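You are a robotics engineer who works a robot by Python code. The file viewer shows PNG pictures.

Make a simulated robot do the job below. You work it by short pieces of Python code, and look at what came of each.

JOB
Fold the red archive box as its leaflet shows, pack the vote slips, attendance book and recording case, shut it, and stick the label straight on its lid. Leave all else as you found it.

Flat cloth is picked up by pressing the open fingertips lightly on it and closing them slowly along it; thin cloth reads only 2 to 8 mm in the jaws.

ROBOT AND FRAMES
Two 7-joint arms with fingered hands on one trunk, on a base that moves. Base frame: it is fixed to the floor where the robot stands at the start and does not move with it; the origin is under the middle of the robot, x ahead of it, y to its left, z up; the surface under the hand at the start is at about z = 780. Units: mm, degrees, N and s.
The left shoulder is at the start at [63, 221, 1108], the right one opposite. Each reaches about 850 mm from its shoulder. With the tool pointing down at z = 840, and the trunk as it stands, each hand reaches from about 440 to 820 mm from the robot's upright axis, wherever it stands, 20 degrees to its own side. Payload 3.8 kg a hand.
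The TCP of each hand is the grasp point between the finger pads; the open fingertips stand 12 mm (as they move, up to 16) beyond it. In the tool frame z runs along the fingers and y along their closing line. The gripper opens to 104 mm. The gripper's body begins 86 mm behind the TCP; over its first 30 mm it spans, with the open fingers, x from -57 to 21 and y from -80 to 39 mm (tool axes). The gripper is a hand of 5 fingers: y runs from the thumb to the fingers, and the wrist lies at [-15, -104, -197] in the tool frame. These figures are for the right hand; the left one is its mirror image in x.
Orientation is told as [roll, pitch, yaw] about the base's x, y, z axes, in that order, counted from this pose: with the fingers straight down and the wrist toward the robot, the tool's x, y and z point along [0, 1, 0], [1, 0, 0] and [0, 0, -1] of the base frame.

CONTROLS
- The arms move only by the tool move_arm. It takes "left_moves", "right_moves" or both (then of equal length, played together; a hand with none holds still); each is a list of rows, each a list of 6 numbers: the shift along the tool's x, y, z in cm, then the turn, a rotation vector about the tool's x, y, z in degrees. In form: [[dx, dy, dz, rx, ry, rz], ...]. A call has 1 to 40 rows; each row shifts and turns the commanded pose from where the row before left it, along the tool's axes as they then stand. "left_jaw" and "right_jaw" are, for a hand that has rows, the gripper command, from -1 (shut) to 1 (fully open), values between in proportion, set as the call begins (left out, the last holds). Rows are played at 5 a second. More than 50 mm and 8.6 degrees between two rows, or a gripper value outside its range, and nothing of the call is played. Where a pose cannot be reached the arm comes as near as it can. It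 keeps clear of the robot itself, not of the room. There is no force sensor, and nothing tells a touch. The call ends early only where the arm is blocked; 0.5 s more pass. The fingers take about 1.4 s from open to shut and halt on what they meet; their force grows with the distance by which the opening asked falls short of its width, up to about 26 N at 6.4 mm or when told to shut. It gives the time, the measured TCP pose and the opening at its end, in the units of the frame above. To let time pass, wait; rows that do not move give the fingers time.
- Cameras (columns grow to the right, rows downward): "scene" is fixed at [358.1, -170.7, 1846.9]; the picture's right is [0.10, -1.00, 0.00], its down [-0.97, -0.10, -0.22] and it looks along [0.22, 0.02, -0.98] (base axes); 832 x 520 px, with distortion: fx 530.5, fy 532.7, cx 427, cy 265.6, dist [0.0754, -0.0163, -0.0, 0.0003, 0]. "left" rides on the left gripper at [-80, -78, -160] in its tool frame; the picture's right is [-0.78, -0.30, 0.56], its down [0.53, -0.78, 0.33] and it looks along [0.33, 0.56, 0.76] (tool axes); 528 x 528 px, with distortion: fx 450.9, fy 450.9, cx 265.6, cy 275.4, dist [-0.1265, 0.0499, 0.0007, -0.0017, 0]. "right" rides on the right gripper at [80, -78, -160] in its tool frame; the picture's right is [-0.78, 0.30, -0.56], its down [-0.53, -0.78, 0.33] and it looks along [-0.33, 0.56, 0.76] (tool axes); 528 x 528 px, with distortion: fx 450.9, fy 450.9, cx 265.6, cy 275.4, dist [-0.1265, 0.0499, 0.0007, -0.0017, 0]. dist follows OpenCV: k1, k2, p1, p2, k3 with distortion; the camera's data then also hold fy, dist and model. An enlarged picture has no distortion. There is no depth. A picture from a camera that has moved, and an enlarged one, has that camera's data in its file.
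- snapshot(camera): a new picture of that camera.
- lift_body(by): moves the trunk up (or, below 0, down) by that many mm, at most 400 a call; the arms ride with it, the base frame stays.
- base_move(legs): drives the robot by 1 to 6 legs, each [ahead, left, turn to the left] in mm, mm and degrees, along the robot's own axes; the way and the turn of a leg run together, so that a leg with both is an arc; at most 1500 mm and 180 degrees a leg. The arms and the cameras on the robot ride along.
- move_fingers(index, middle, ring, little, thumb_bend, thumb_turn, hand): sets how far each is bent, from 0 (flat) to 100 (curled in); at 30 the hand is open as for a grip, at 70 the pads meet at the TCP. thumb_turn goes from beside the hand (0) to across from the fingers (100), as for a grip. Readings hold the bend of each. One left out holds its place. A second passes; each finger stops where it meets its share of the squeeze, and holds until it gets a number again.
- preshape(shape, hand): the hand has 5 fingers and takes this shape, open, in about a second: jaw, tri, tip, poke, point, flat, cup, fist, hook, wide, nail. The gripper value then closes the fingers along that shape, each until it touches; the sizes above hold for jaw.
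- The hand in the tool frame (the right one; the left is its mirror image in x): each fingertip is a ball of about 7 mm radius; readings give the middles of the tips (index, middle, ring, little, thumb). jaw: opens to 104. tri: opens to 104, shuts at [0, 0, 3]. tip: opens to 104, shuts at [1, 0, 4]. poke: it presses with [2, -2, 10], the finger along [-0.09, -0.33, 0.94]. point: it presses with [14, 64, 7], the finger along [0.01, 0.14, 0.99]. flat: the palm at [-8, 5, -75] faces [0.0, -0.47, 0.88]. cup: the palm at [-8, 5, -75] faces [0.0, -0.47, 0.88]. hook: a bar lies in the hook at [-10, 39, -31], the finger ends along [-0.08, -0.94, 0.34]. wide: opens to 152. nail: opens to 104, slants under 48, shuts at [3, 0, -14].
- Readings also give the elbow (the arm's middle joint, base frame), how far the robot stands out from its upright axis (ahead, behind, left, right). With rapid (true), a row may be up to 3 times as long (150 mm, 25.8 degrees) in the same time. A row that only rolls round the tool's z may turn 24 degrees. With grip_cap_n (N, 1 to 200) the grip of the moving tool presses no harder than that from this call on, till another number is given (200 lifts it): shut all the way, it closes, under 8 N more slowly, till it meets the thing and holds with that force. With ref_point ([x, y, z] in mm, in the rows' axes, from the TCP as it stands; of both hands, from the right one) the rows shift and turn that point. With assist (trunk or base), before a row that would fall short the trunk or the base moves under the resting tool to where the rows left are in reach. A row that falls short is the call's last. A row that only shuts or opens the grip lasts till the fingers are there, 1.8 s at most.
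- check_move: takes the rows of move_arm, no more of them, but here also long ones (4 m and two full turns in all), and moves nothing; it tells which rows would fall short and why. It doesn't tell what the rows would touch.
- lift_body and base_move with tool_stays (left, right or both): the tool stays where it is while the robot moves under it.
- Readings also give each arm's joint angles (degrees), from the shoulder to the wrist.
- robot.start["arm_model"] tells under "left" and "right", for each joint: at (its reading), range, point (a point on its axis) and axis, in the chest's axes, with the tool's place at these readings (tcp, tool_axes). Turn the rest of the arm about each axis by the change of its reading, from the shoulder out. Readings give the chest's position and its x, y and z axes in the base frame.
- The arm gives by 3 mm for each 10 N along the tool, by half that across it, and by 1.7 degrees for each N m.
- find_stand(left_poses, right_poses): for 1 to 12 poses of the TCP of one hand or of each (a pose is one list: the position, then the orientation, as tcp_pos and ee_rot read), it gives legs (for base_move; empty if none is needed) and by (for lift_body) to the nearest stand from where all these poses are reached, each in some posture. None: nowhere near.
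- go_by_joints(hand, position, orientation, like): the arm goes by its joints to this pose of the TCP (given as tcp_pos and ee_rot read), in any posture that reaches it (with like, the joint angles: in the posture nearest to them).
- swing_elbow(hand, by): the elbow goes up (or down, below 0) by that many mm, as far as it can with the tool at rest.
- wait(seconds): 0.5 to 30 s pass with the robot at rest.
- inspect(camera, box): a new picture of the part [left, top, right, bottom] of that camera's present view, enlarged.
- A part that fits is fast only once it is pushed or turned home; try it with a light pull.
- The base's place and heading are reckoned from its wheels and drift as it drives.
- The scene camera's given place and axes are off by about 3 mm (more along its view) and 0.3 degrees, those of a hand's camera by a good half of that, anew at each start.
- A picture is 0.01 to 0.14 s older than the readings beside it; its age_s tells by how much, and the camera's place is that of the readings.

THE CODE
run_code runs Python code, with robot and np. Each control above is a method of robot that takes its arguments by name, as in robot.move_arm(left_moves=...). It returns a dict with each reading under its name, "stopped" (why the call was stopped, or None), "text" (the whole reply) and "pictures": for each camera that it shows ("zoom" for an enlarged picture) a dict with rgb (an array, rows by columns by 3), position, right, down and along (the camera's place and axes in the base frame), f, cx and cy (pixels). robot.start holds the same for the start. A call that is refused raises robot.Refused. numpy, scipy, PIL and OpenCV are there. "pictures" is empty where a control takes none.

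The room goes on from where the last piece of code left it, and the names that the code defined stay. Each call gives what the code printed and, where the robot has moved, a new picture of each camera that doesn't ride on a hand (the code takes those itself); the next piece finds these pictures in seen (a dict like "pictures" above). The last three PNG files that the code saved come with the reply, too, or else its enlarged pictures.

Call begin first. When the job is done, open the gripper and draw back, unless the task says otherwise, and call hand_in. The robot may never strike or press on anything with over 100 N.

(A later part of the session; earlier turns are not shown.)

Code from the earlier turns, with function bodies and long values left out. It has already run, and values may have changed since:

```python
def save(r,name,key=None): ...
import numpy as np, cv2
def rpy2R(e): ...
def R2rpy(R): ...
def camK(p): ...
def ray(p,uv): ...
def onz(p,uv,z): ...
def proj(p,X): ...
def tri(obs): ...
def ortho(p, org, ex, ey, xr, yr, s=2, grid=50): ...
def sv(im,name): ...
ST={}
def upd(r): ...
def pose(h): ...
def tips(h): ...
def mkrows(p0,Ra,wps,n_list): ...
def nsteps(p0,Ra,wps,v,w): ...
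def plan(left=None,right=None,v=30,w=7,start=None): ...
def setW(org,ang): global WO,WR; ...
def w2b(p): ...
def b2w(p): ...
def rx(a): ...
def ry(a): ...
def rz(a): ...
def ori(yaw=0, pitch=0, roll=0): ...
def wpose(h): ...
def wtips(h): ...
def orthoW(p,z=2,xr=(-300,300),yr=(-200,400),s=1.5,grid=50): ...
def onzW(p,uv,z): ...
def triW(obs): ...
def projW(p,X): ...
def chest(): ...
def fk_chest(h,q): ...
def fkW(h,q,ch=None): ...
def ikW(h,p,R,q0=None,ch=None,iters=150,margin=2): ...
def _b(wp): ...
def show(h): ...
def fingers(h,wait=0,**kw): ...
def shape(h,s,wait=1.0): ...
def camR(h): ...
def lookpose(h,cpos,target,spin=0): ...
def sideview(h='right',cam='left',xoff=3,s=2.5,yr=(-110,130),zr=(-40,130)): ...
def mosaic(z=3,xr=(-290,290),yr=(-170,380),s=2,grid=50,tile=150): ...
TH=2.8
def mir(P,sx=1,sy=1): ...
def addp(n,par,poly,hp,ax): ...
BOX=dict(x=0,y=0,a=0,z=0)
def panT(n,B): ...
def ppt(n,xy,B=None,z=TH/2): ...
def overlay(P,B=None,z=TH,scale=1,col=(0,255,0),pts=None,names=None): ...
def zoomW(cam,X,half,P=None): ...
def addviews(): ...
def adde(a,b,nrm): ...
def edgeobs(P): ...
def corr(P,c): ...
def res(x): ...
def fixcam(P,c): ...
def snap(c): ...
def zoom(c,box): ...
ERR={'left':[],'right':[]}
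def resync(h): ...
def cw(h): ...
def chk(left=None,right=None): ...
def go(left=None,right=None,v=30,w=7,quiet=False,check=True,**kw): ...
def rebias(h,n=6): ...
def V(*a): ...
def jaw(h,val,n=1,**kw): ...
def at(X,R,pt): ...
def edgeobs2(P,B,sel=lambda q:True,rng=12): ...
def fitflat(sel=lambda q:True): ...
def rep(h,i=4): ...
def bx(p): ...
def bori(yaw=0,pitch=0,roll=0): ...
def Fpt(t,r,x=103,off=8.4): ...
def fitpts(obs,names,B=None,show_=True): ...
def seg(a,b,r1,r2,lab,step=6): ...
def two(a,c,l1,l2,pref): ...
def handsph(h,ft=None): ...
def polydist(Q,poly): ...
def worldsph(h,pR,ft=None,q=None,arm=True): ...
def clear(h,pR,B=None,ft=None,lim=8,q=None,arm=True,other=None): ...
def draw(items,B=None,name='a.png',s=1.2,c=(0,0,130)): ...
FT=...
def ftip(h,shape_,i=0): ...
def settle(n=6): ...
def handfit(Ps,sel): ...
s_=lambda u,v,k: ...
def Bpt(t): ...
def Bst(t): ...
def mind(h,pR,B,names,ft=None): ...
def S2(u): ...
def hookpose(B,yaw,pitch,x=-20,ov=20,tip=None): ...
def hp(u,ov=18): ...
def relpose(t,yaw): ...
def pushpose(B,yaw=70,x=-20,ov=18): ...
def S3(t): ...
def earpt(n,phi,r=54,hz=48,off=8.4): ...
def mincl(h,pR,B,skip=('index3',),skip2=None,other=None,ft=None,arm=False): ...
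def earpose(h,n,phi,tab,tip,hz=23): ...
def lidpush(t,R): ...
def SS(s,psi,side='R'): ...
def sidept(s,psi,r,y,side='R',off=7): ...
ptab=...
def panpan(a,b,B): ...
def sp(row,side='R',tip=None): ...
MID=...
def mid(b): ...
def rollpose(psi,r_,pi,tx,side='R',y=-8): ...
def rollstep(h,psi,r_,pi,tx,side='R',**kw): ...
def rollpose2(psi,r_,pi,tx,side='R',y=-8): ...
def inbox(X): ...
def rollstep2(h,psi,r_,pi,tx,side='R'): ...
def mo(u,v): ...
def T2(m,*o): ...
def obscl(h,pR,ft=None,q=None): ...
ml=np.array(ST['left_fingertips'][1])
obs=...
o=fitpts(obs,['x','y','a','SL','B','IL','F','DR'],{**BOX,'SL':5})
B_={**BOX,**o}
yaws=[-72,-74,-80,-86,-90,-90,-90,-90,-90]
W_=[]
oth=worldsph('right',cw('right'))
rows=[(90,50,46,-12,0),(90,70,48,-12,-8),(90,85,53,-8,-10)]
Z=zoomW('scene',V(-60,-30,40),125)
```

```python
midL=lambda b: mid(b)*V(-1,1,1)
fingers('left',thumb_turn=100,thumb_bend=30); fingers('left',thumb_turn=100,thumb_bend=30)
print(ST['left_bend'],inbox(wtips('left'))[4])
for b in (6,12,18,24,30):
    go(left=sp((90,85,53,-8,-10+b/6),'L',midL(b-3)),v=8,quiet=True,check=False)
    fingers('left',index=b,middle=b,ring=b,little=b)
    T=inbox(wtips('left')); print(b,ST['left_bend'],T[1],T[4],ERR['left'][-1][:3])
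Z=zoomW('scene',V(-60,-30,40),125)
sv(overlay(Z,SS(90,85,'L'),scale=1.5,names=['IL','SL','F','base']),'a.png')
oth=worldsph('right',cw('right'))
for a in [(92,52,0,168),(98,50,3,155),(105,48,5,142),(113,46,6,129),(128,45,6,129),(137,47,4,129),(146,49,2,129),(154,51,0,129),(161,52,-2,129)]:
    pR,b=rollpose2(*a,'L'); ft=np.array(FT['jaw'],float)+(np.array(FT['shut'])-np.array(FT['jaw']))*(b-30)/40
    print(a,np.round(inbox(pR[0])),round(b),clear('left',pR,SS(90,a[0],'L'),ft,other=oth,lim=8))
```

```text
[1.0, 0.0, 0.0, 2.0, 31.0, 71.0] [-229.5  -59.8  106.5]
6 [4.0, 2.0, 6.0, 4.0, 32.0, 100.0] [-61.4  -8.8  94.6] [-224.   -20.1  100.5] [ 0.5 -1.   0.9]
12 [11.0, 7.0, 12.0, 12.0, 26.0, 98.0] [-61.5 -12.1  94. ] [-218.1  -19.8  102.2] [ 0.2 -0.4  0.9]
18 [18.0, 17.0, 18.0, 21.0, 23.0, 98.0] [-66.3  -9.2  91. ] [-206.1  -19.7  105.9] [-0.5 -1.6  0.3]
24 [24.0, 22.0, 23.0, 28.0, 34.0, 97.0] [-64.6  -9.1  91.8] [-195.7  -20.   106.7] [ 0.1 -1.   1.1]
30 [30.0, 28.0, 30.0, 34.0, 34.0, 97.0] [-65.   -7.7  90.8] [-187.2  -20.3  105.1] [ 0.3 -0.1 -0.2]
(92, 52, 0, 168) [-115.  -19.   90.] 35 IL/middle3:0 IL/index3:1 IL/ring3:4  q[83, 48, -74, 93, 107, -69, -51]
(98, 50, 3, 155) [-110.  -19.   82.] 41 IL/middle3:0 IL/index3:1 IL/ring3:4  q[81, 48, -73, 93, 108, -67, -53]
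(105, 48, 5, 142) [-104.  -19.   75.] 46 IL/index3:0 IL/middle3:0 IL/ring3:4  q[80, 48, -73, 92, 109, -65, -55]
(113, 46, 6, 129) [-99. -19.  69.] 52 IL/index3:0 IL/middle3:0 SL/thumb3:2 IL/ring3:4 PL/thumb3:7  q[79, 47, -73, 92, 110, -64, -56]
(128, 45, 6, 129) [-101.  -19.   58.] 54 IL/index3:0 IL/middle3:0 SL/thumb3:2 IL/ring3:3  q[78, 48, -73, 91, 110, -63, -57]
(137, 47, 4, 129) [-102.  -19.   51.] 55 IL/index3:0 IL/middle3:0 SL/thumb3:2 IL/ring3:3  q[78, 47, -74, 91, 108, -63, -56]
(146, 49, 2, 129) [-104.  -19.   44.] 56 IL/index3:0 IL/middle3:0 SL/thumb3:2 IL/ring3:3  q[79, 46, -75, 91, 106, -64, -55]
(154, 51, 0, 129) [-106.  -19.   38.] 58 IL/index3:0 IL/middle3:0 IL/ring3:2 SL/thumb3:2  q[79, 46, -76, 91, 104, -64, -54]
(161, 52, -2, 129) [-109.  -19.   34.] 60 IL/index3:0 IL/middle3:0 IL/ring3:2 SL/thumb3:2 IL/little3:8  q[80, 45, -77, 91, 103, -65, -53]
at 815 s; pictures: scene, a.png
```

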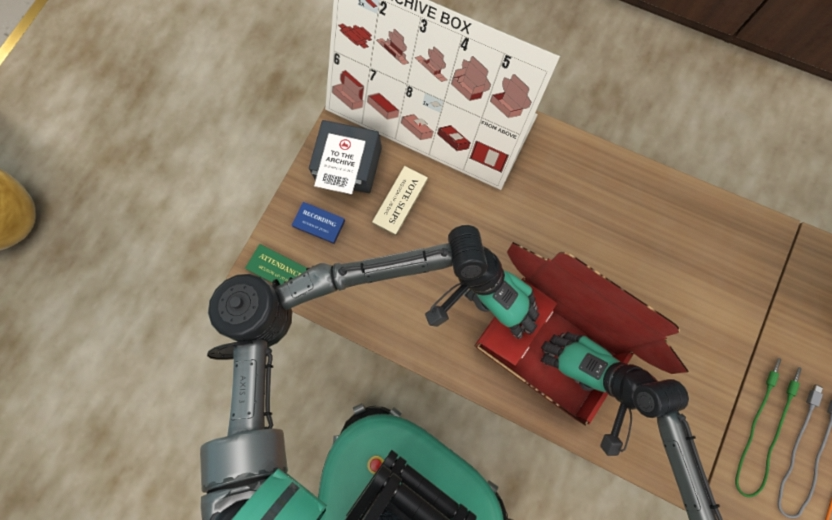

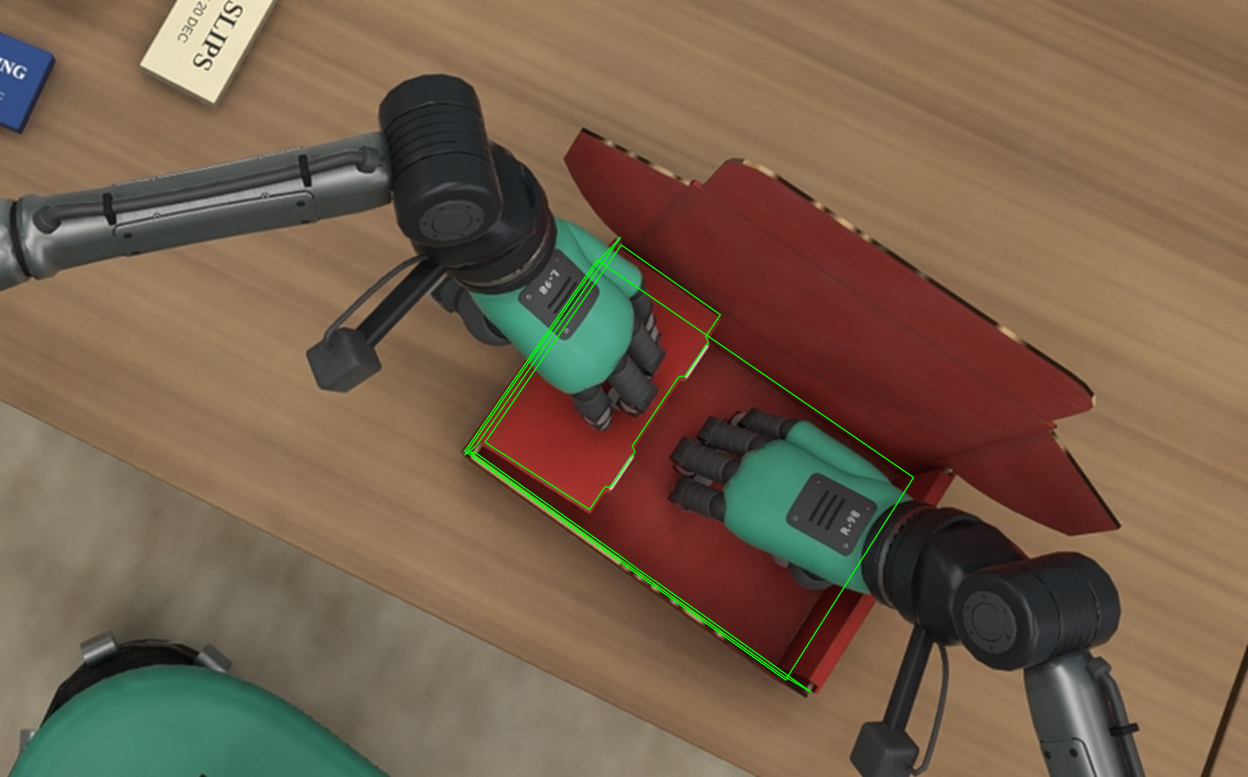

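```python
for a in [(92,52,0,168),(98,50,3,155),(105,48,5,142),(113,46,6,130),(120,45,6,129),(128,45,6,129),(137,47,4,129)]:
    rollstep2('left',*a,'L')
Z=zoomW('scene',V(-60,-30,40),125)
sv(overlay(Z,SS(90,137,'L'),scale=1.5,names=['IL','SL','F','base']),'a.png')
sv(snap('right')['rgb'],'b.png')
```

```text
92 b 35.2 [35.0, 31.0, 34.0, 37.0, 36.0, 98.0] mid [-57.6  -8.3  86.4] thumb [-168.8  -18.5   86.3] err [-0.3  0.5 -0.2]
98 b 40.6 [40.0, 40.0, 40.0, 43.0, 40.0, 98.0] mid [-63.6  -7.   80.2] thumb [-155.5  -18.9   75.5] err [-0.5  0.5 -0. ]
105 b 46.2 [46.0, 49.0, 46.0, 44.0, 46.0, 99.0] mid [-66.6  -8.6  74.5] thumb [-141.1  -19.6   68.3] err [ 0.3 -0.7 -0.6]
113 b 51.8 [51.0, 49.0, 51.0, 42.0, 51.0, 100.0] mid [-63.4  -8.8  72.1] thumb [-130.2  -19.6   63.2] err [-0.5 -0.1  1.5]
120 b 53.1 [53.0, 51.0, 53.0, 53.0, 53.0, 100.0] mid [-69.2 -10.3  61.6] thumb [-127.9  -19.8   59. ] err [-0.1  0.2  1.2]
128 b 54.0 [54.0, 51.0, 54.0, 53.0, 54.0, 100.0] mid [-70.7 -10.3  56.3] thumb [-130.9  -20.6   52.4] err [-0.4 -1.4  0.9]
137 b 54.9 [55.0, 54.0, 54.0, 53.0, 54.0, 100.0] mid [-74.2  -9.9  48.4] thumb [-130.8  -19.9   45.9] err [-0.  -0.4  0.5]
at 830 s; pictures: scene, a.png, b.png
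```

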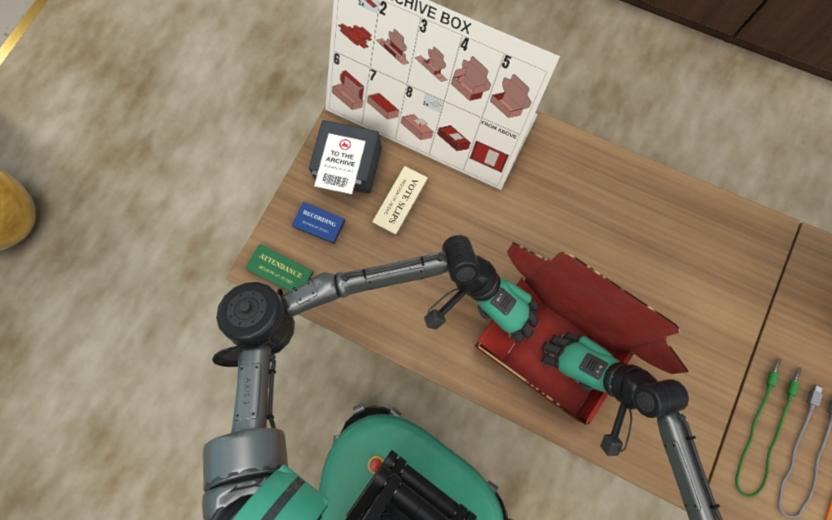

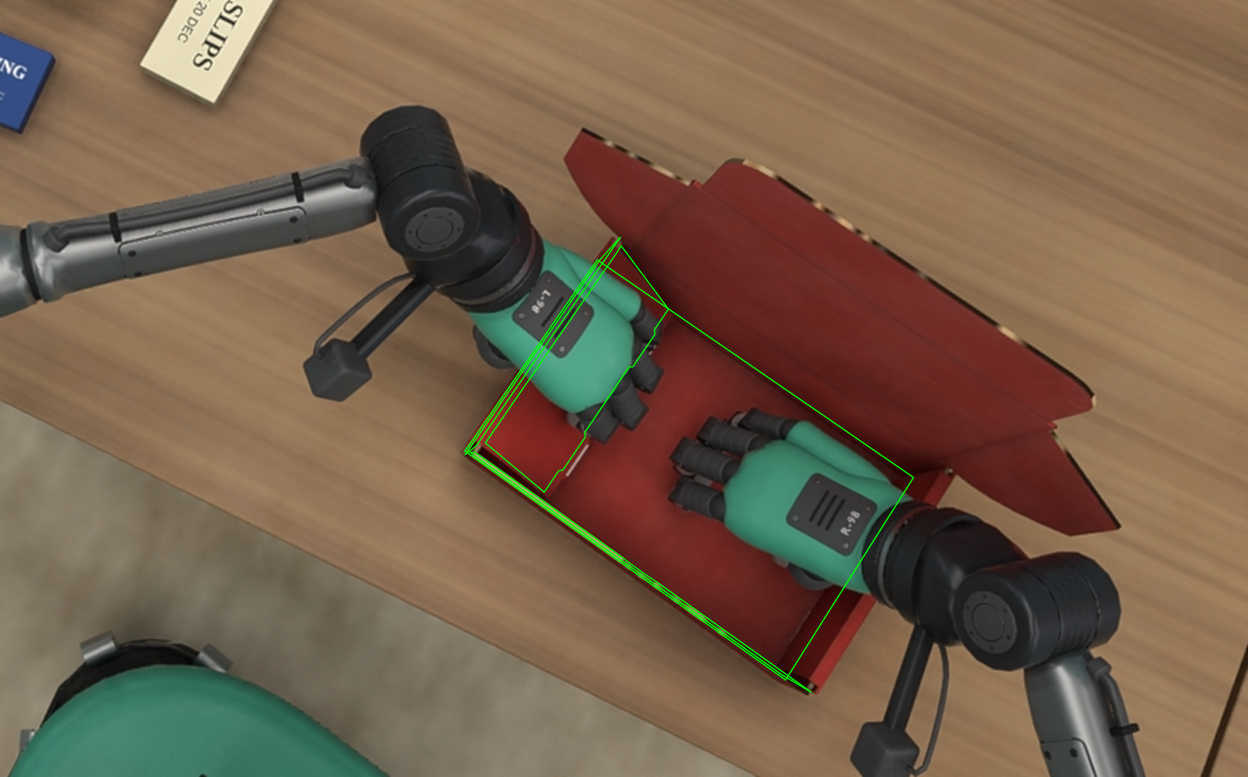

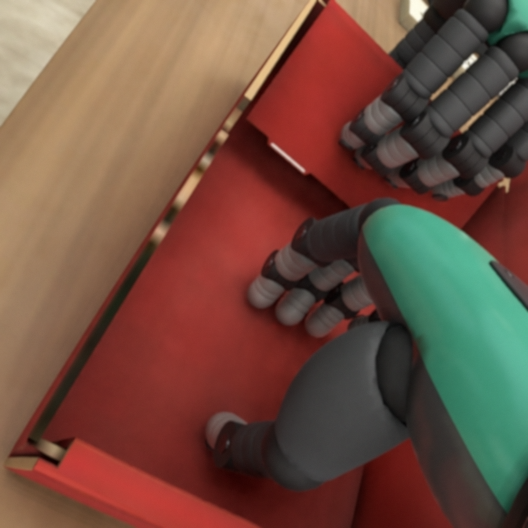

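```python
for a in [(146,49,2,129),(154,51,0,129),(161,52,-2,129)]:
    rollstep2('left',*a,'L')
Z=zoomW('scene',V(-60,-30,40),125)
sv(overlay(Z,SS(90,161,'L'),scale=1.5,names=['IL','SL','F','base']),'a.png')
Pr=snap('right'); sv(np.hstack([cv2.resize(Pr['rgb'],None,fx=1.4,fy=1.4),overlay(Pr,SS(90,161,'L'),scale=1.4,names=['IL','SL','F','base'])]),'b.png')
```

```text
146 b 56.3 [57.0, 56.0, 56.0, 55.0, 56.0, 100.0] mid [-78.6  -8.2  40.8] thumb [-130.6  -19.3   39.8] err [-0.4  0.6  0.7]
154 b 58.0 [55.0, 54.0, 57.0, 55.0, 57.0, 100.0] mid [-79.7 -10.1  36.3] thumb [-131.4  -20.    36.8] err [-0.5 -0.5  2.3]
161 b 59.9 [59.0, 59.0, 59.0, 57.0, 59.0, 100.0] mid [-87.9 -10.2  30.8] thumb [-130.7  -18.4   32.2] err [0.1 0.3 0.1]
at 836 s; pictures: scene, a.png, b.png
```

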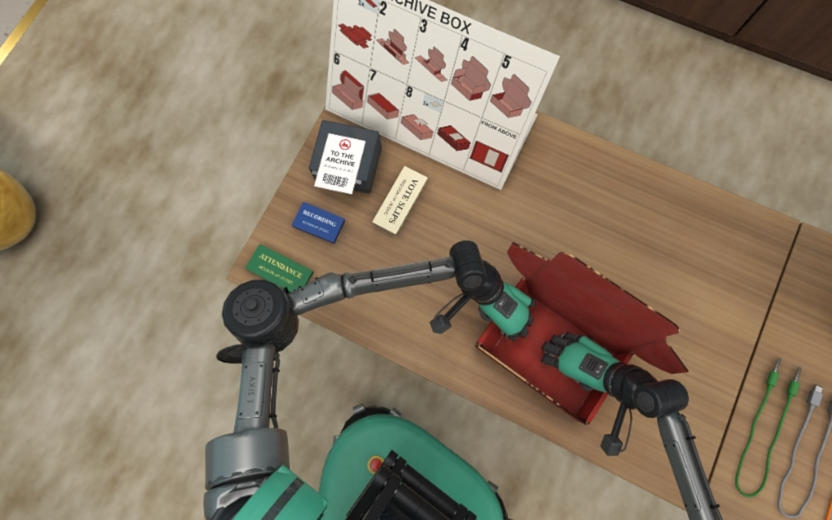

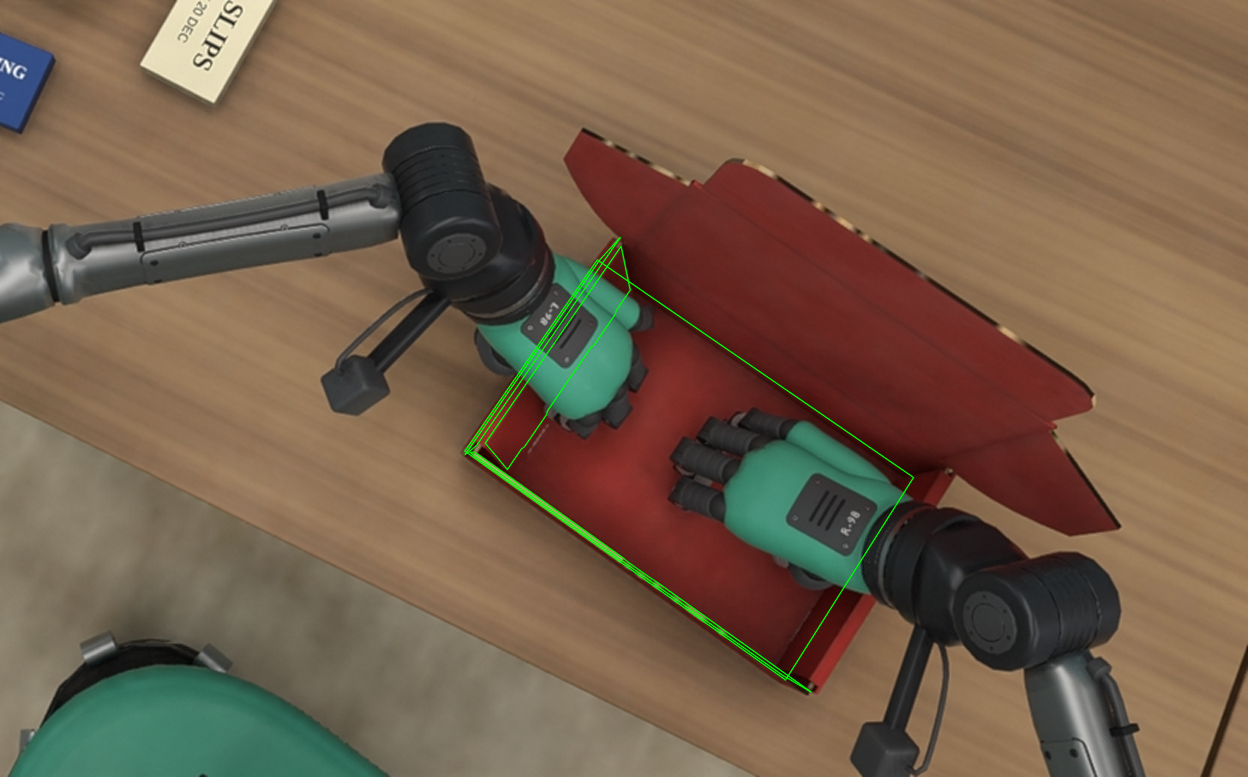

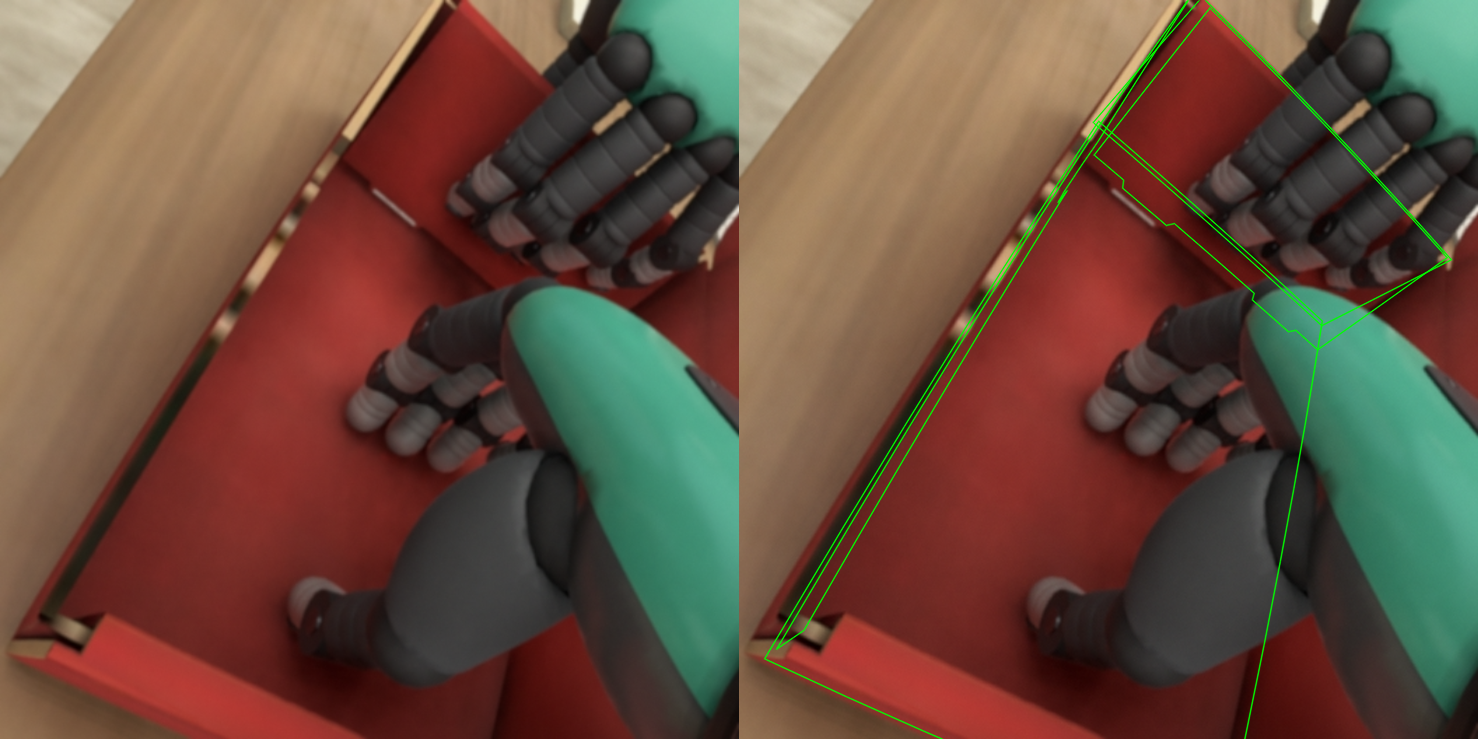

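```python
go(left=(bx((-111,-18,28)),bori(-90,-6)),v=4,quiet=True,check=False)
print(inbox(wtips('left')))
jaw('left',-1,n=5)
print(ST['left_bend'],inbox(wtips('left')),inbox(wpose('left')[0]))
Pr=snap('right'); sv(np.hstack([cv2.resize(Pr['rgb'],None,fx=1.4,fy=1.4),overlay(Pr,SS(90,180,'L'),scale=1.4,names=['IL','SL','F','base'])]),'b.png')
```

```text
[[ -89.5  -25.7   22.8]
 [ -89.2   -7.9   25.7]
 [ -88.7    9.3   28.6]
 [ -90.6   40.6   41.4]
 [-133.1  -18.    29.8]]
[0.0, 0.0, 0.0, 0.0, 32.0, 1.0] [[-14.1 -36.3  43.8]
 [ -6.5 -13.6  34.8]
 [-14.1   8.   39.2]
 [-32.9  31.   54.8]
 [-58.  -64.3  61.1]] [-114.1  -20.6   26.8]
at 839 s; pictures: scene, b.png
```

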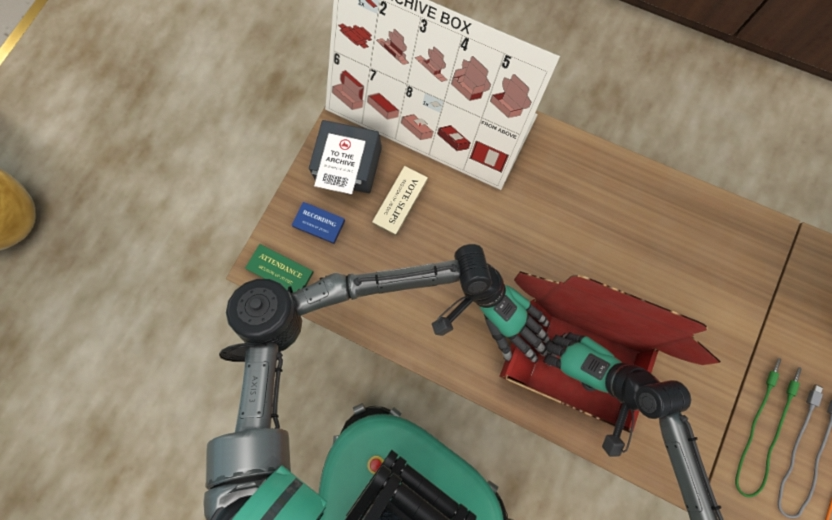

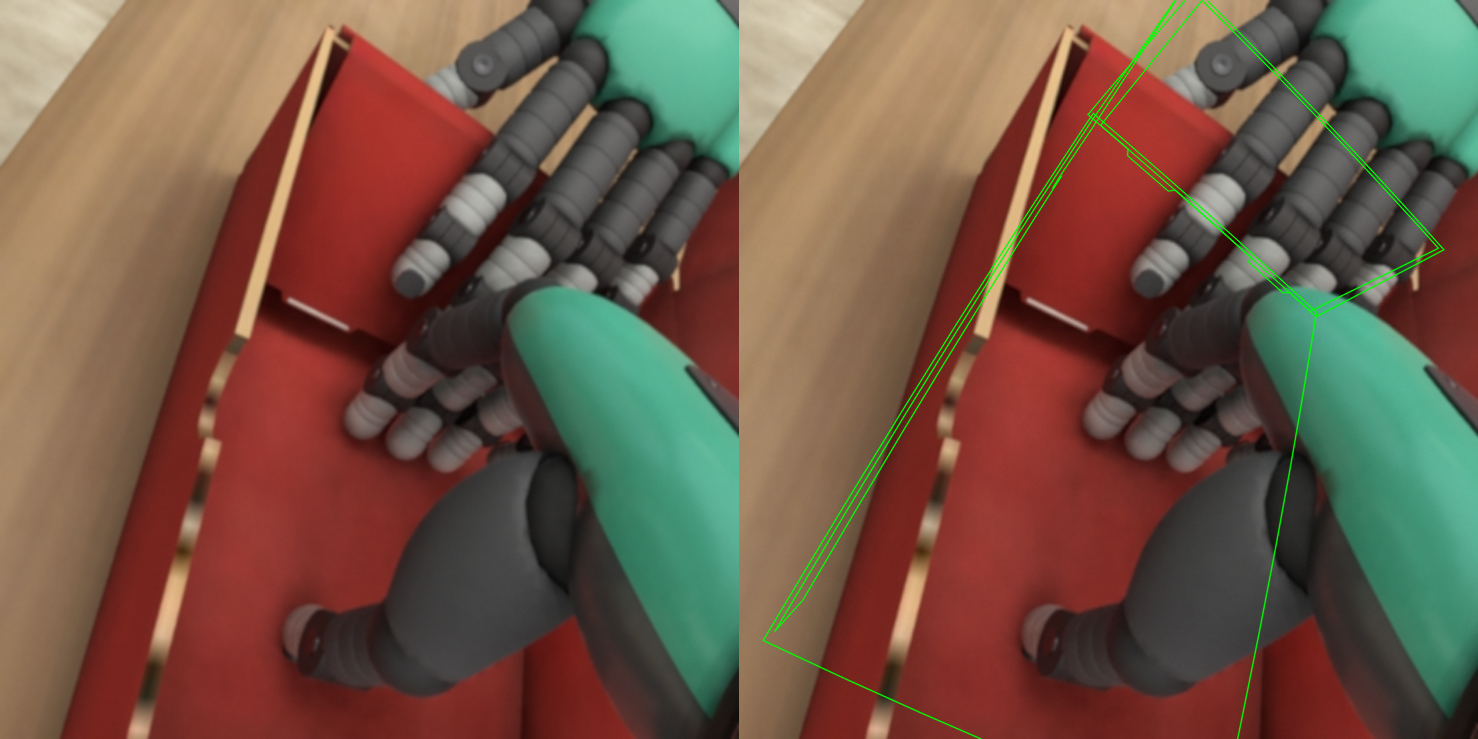

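```python
Z=zoomW('scene',V(40,-30,60),125)
sv(cv2.resize(Z['rgb'],None,fx=1.5,fy=1.5,interpolation=cv2.INTER_CUBIC),'a.png')
Pl=snap('left'); sv(cv2.resize(Pl['rgb'],None,fx=1.5,fy=1.5),'b.png')
print(wpose('left'),wpose('right')[0],cw('right')[0],wtips('right'))
```

```text
(array([-119.1,  -61.6,   26.8]), array([[ 0. ,  1. , -0.1],
       [ 1. , -0. ,  0. ],
       [ 0. , -0.1, -1. ]])) [ 44.6 -52.8  14.1] [ 44.3 -55.7   7. ] [[ 12.5 -59.    9.4]
 [ 10.4 -41.4  11.8]
 [  6.9 -26.6  13.6]
 [  5.6 -10.8  27. ]
 [ 83.3 -51.2  10.6]]
at 839 s; pictures: a.png, b.png
```

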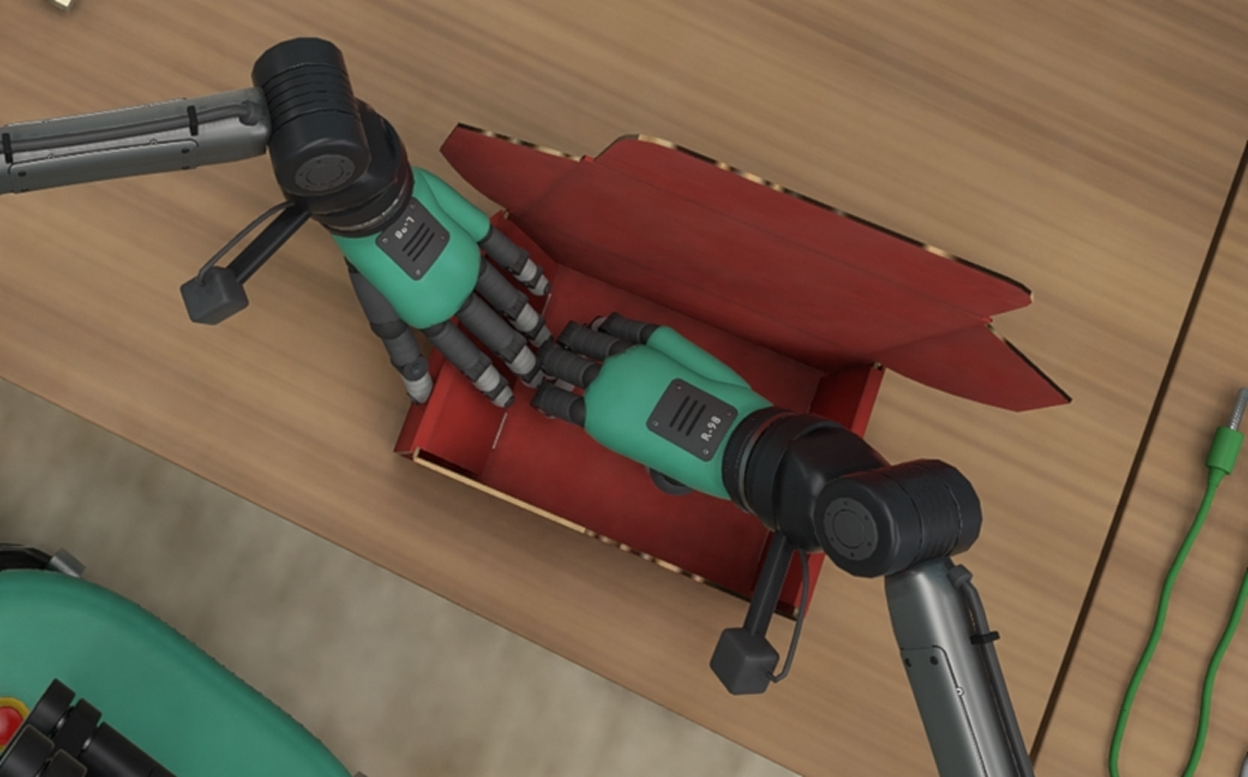

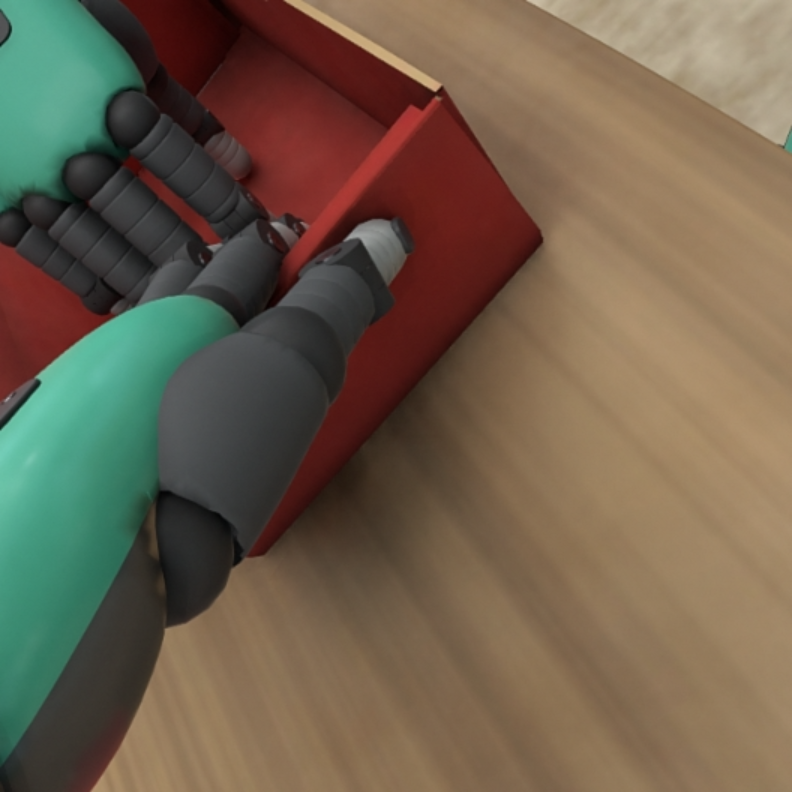

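```python
obs=[(Z,s_(414,452,1.5),'F',(-116.3,-148.3),TH/2),(Z,s_(797,617,1.5),'F',(116.3,-148.3),TH/2),(Z,s_(459,124,1.5),'DL',(-172,267),TH/2),(Z,s_(1071,400,1.5),'DR',(172,267),TH/2),(Z,s_(877,364,1.5),'B',(116.3,148.3),TH/2),(Z,s_(503,212,1.5),'B',(-116.3,148.3),TH/2),(Z,s_(494,449,1.5),'IL',(-273,-52),0),(Z,s_(507,416,1.5),'IL',(-273,-27),0),(Pl,s_(543,239,1.5),'SL',(-119.3,-77),0),(Pl,s_(441,90,1.5),'F',(-116.3,-148.3),TH/2)]
B0={**BOX,'x':60,'y':-35,'a':12,'SL':90,'PL':90,'IL':60}
o=fitpts(obs,['x','y','a','B','IL','F','DR'],B0)
B_={**B0,**o}
sv(overlay(Z,B_,scale=1.5),'a.png')
sv(np.hstack([overlay(Pl,B_,scale=1.4),overlay(snap('right'),B_,scale=1.4)]),'b.png')
```

```text
{'x': 47.6, 'y': -39.0, 'a': 12.9, 'B': 87.3, 'IL': 50.3, 'F': 88.9, 'DR': 12.2} res mm [-0.5  2.2 -1.   0.3 -1.4  0.5  0.4  0.2  0.8 -1.1  2.  -0.8 -0.4  1.8  0.3 -1.6  2.  -0.1 -1.9  2. ]
at 839 s; pictures: a.png, b.png
```

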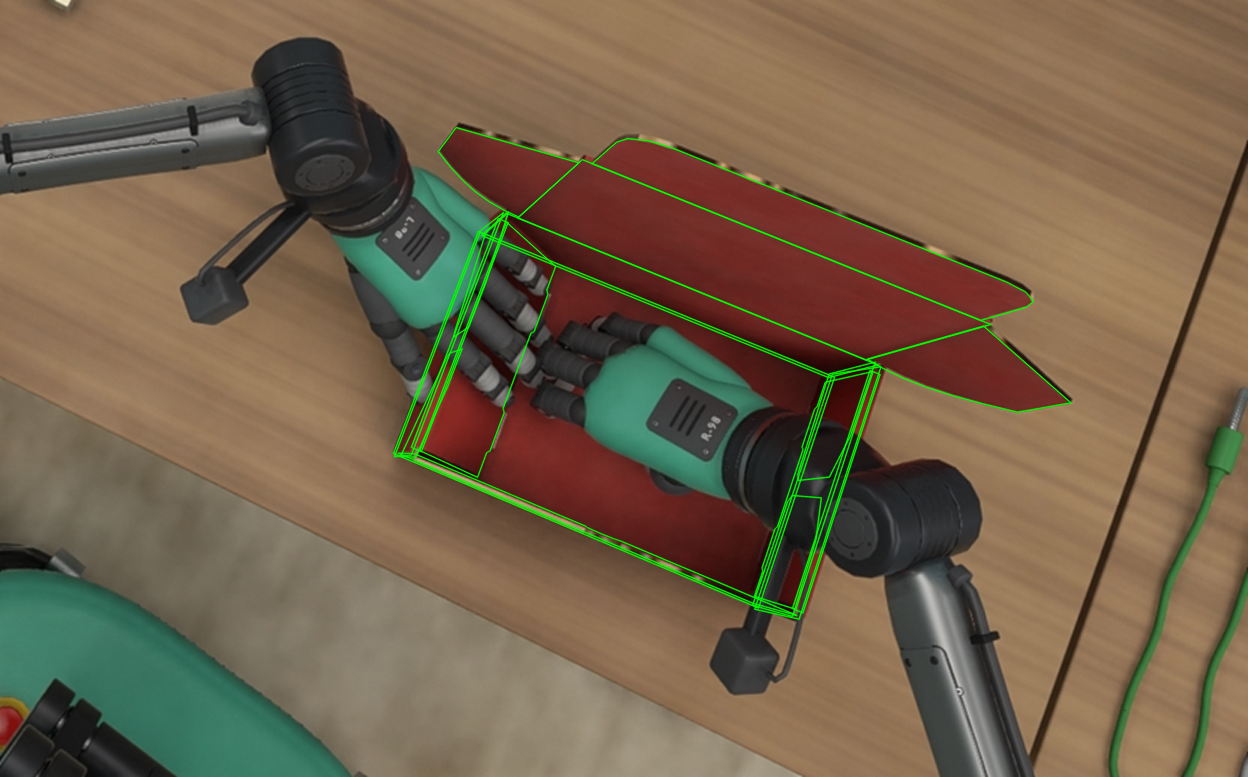

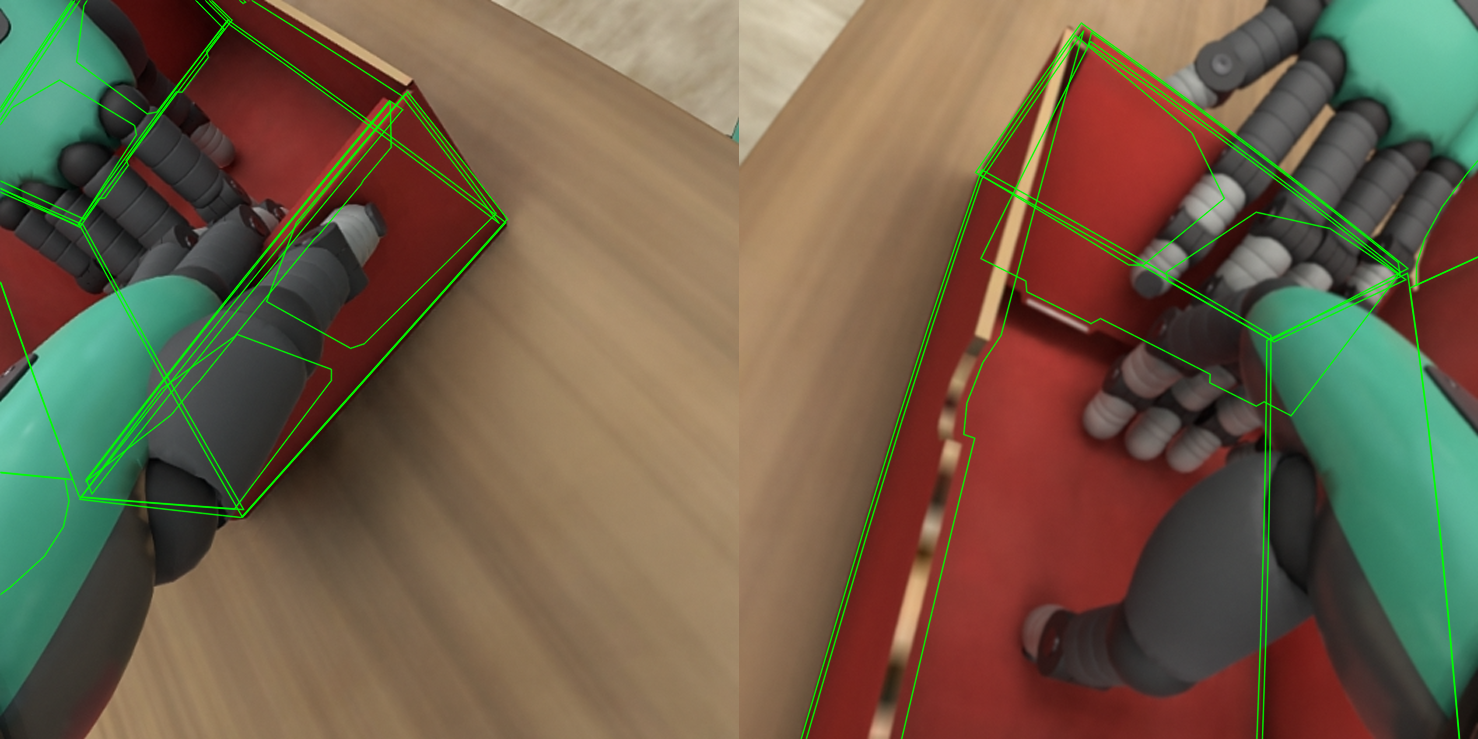

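```python
BOX.update(x=47.6,y=-39,a=12.9,F=87,B=87.3,DR=12)
Bn={**BOX,'SL':90,'PL':90,'IL':50}
print(ST['right_bend'],ST['right_fingertips'])
pr=(bx((45,-15,7.5)),bori(84,0))
print('right now',clear('right',cw('right'),Bn,other=worldsph('left',cw('left')),lim=15))
print('right new',clear('right',pr,Bn,other=worldsph('left',cw('left')),lim=15), chk(None,pr))
p,R=cw('left')
for d in [(0,0,0),(-10,0,12),(-20,0,30),(-35,0,60),(-50,0,100),(-50,0,130)]:
    print(d,clear('left',(p+V(*d),R),Bn,lim=12))
```

```text
[51.0, 50.0, 48.0, 48.0, 46.0, 100.0] [[5.6, 32.2, 4.8], [-12.1, 33.9, 2.5], [-27.0, 37.1, 0.8], [-42.9, 38.1, -12.4], [-0.7, -38.7, 3.4]]
right now other/middle1:-23 other/middle2:-23 other/ring1:-13 other/ring2:-13 base/index3:-8 base/thumb3:-6 base/middle3:-5 other/middle3:-5 table/index3:-5  q[79, 38, -80, 86, 102, -60, -53]
right new base/index3:-7 base/thumb3:-6 base/middle3:-5 table/index3:-4 base/ring3:-3 table/thumb3:-3 table/middle3:-2 table/ring3:0 base/index2:9  q[79, 41, -78, 81, 107, -67, -66] every row is in reach
(0, 0, 0) SL/thumb3:-7 eFL/thumb3:-4 PL/thumb3:-2 IL/thumb3:3 PL/thumb2:4 SL/thumb2:4 IL/index1:5 PL/index1:5 IL/index2:7  q[81, 44, -79, 91, 99, -66, -50]
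(-10, 0, 12) PL/thumb3:-1 SL/thumb3:-1 IL/thumb3:6 eFL/thumb3:6 IL/index2:7 IL/index3:7 DL/palm:8 IL/little2:8 IL/little3:8  q[82, 46, -78, 92, 101, -68, -50]
(-20, 0, 30) DL/palm:8 IL/index2:11 IL/index3:11 PL/index2:11 PL/index3:11  q[84, 47, -77, 92, 102, -70, -50]
(-35, 0, 60) DL/palm:8 DL/little1:11 DL/little2:12  q[86, 49, -76, 93, 104, -73, -50]
(-50, 0, 100) DL/little1:10 DL/little2:11 DL/little3:11  q[89, 51, -74, 93, 107, -78, -50]
(-50, 0, 130)   q[92, 51, -72, 93, 108, -81, -49]
at 839 s; pictures: scene
```

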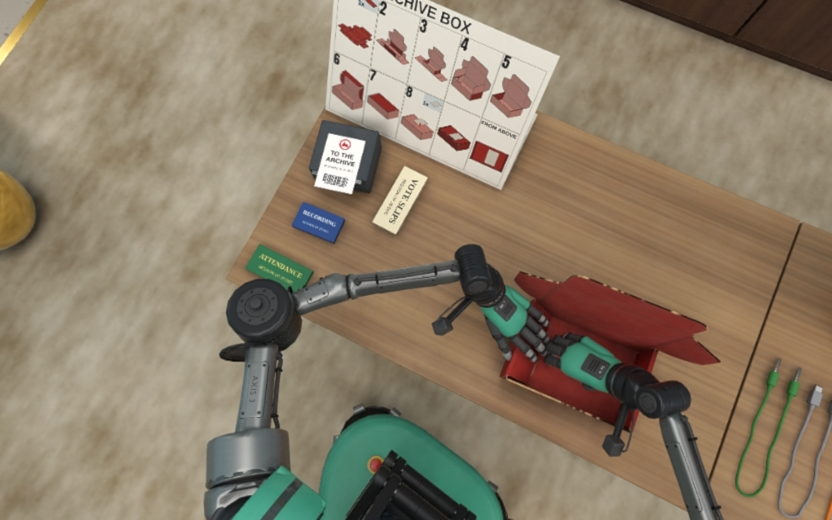

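```python
p,R=cw('right')
go(right=[(V(p[0]+8,p[1]+3,14),R),(bx((45,-15,15)),bori(84,0)),(bx((45,-15,7)),bori(84,0))],v=10,w=3)
p,R=cw('left')
go(left=[(p+V(*d),R) for d in [(-10,-2,12),(-20,-6,30),(-35,-10,60),(-50,-14,100),(-50,-14,130)]],v=10)
Z=zoomW('scene',V(20,-30,60),125)
sv(cv2.resize(Z['rgb'],None,fx=1.5,fy=1.5,interpolation=cv2.INTER_CUBIC),'a.png')
Pl=snap('left');Pr=snap('right')
sv(np.hstack([overlay(Pl,Bn,scale=1.4,names=['F','base']),overlay(Pr,Bn,scale=1.4,names=['F','base'])]),'b.png')
```

```text
right at [ 92.2 -42.3  13.4] err [-2.6  1.2  6.4] rot err [-0.1 -0.1  0.1] q [ 80.  40. -78.  81. 108. -68. -65.]
left at [-166.1  -75.2  157.5] err [-0.1 -2.2 -0.5] rot err [ 0.1 -0.  -0.2] q [ 90.  53. -71.  97. 108. -80. -47.]
at 845 s; pictures: scene, a.png, b.png
```

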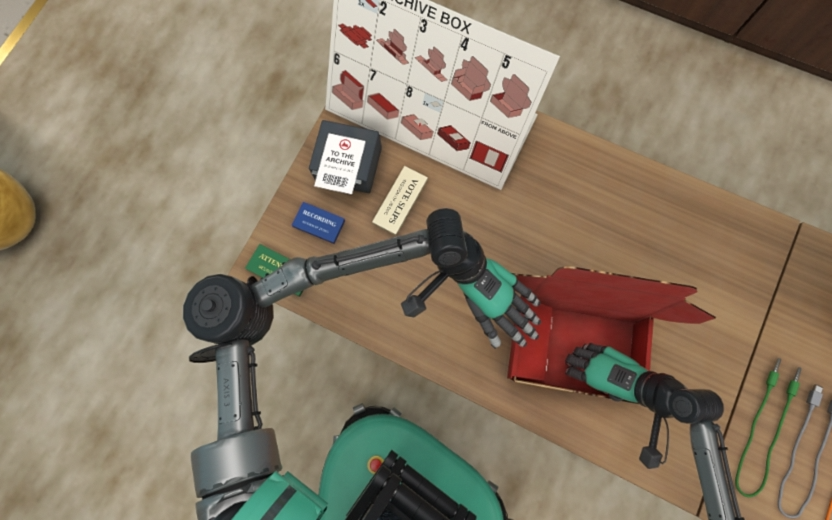

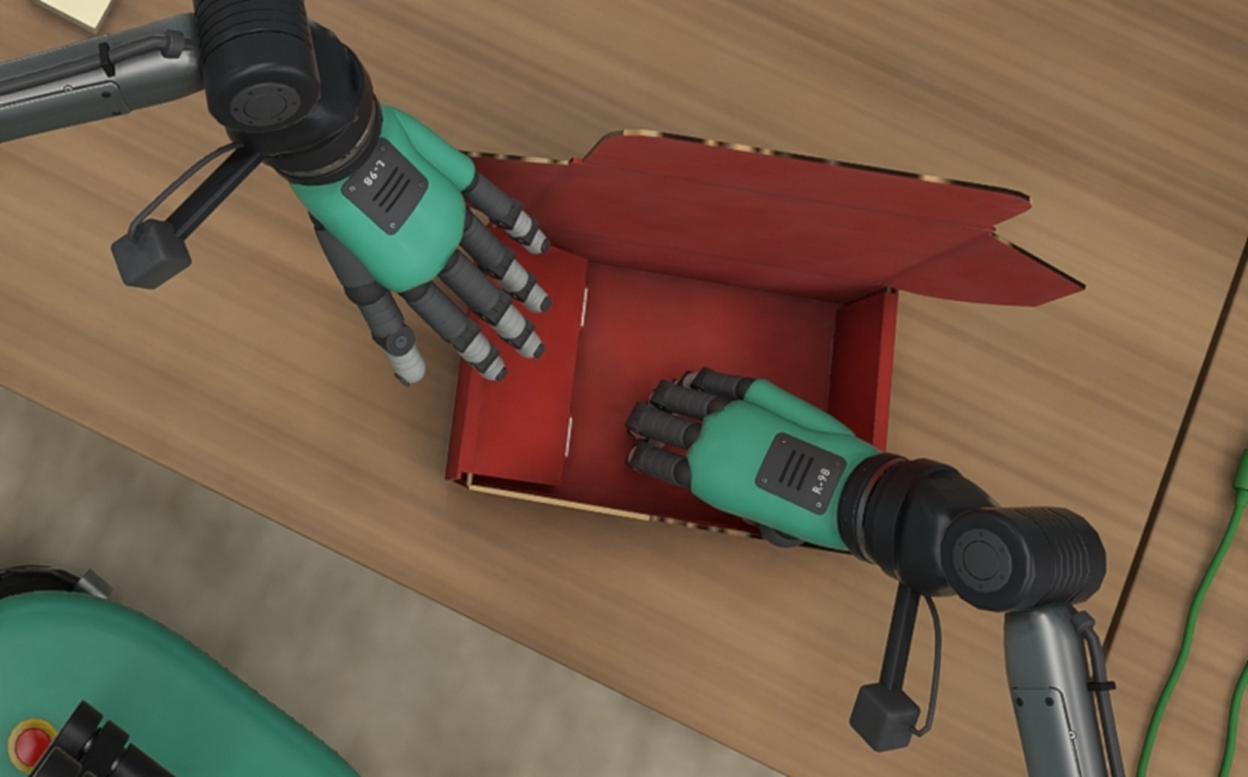

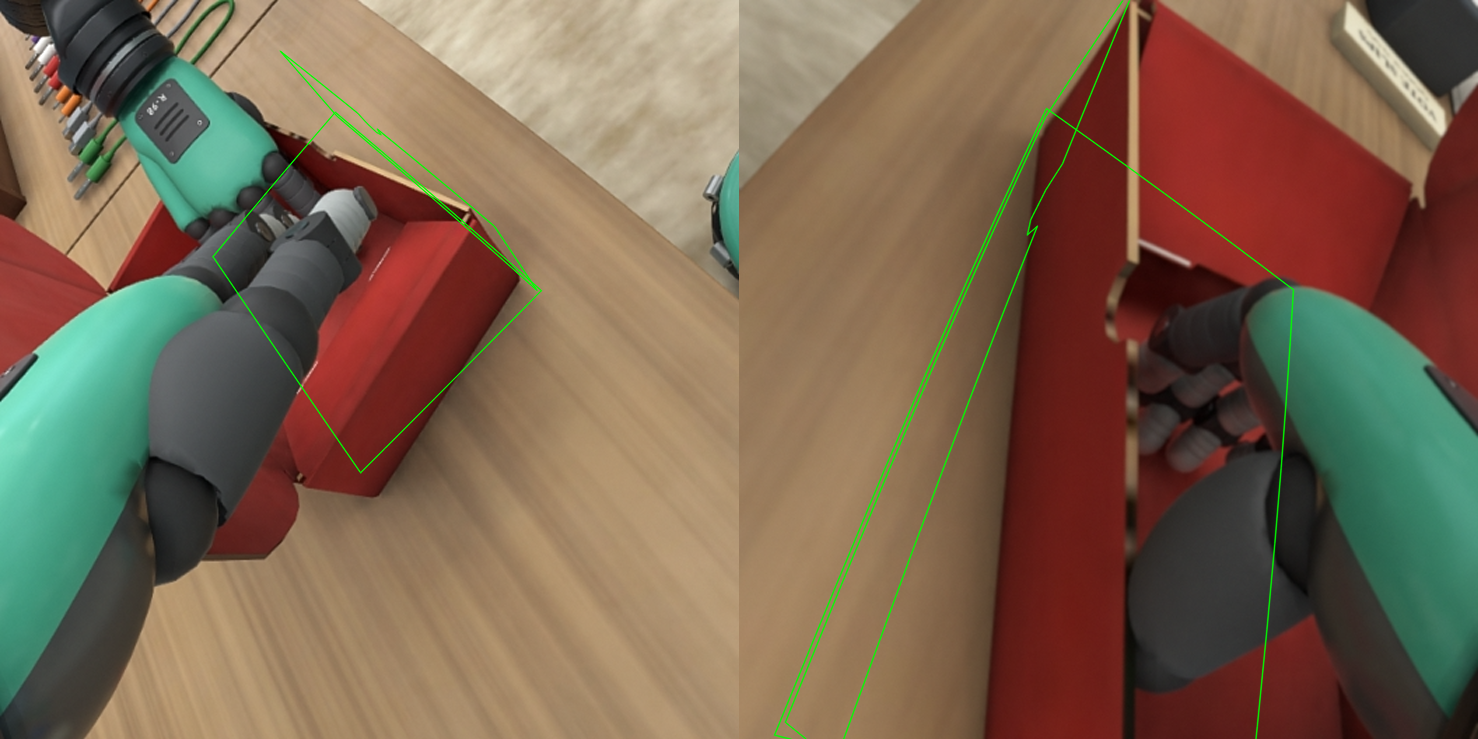

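```python
obs=[(Z,s_(468,481,1.5),'F',(-116.3,-148.3),TH/2),(Z,s_(1085,287,1.5),'DR',(172,267),TH/2),(Z,s_(893,290,1.5),'B',(116.3,148.3),TH/2),(Z,s_(568,456,1.5),'IL',(-273,-52),0),(Z,s_(571,418,1.5),'IL',(-273,-27),0),(Z,s_(583,326,1.5),'IL',(-273,27),0),(Z,s_(586,289,1.5),'IL',(-273,52),0),(Z,s_(446,478,1.5),'SL',(-119.3,-77),0),(Z,s_(459,481,1.5),'SL',(-192.8,-77),0),(Pl,s_(378,497,1.4),'SL',(-119.3,77),0),(Pl,s_(520,279,1.4),'SL',(-119.3,-77),0),(Pl,s_(472,208,1.4),'F',(-116.3,-148.3),TH/2),(Pr,s_(1133-739,262,1.4),'F',(-11,-148.3),TH/2),(Pr,s_(1131-739,340,1.4),'F',(11,-148.3),TH/2)]
B0={**BOX,'x':40,'y':-15,'a':27,'SL':88,'PL':60,'IL':60}
o=fitpts(obs,['x','y','a','B','IL','F','DR','SL'],B0)
B_={**B0,**o}
sv(overlay(Z,B_,scale=1.5),'a.png')
sv(np.hstack([overlay(Pl,B_,scale=1.4),overlay(Pr,B_,scale=1.4)]),'b.png')
BOX.update(x=o['x'],y=o['y'],a=o['a'],F=o['F'],B=o['B'])
print(clear('left',cw('left'),B_,FT['jaw'],lim=25)); print(clear('right',wpose('right'),B_,lim=12))
```

```text
{'x': 36.7, 'y': -11.7, 'a': 25.9, 'B': 89.6, 'IL': 66.3, 'F': 85.9, 'DR': 5.9, 'SL': 88.8} res mm [ 0.2  3.6  2.3  0.4 -1.  -0.7 -0.8  0.8  0.5 -1.3 -0.4  1.4  0.8 -0.5 -1.7  1.7  0.2 -1.3 -0.6  1.3  1.2  0.1 -1.2  1.6  0.8 -0.1  1.1  0.2]
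DL/little1:15 DL/little2:15 DL/little3:20  q[91, 52, -71, 97, 108, -80, -47]
F/thumb2:-5 F/thumb1:-4 F/thumb3:-4 base/index3:-1 base/middle3:-1 base/thumb3:-1 table/middle3:1 base/ring3:2 table/index3:2  q[79, 40, -78, 81, 108, -67, -66]
at 845 s; pictures: a.png, b.png
```

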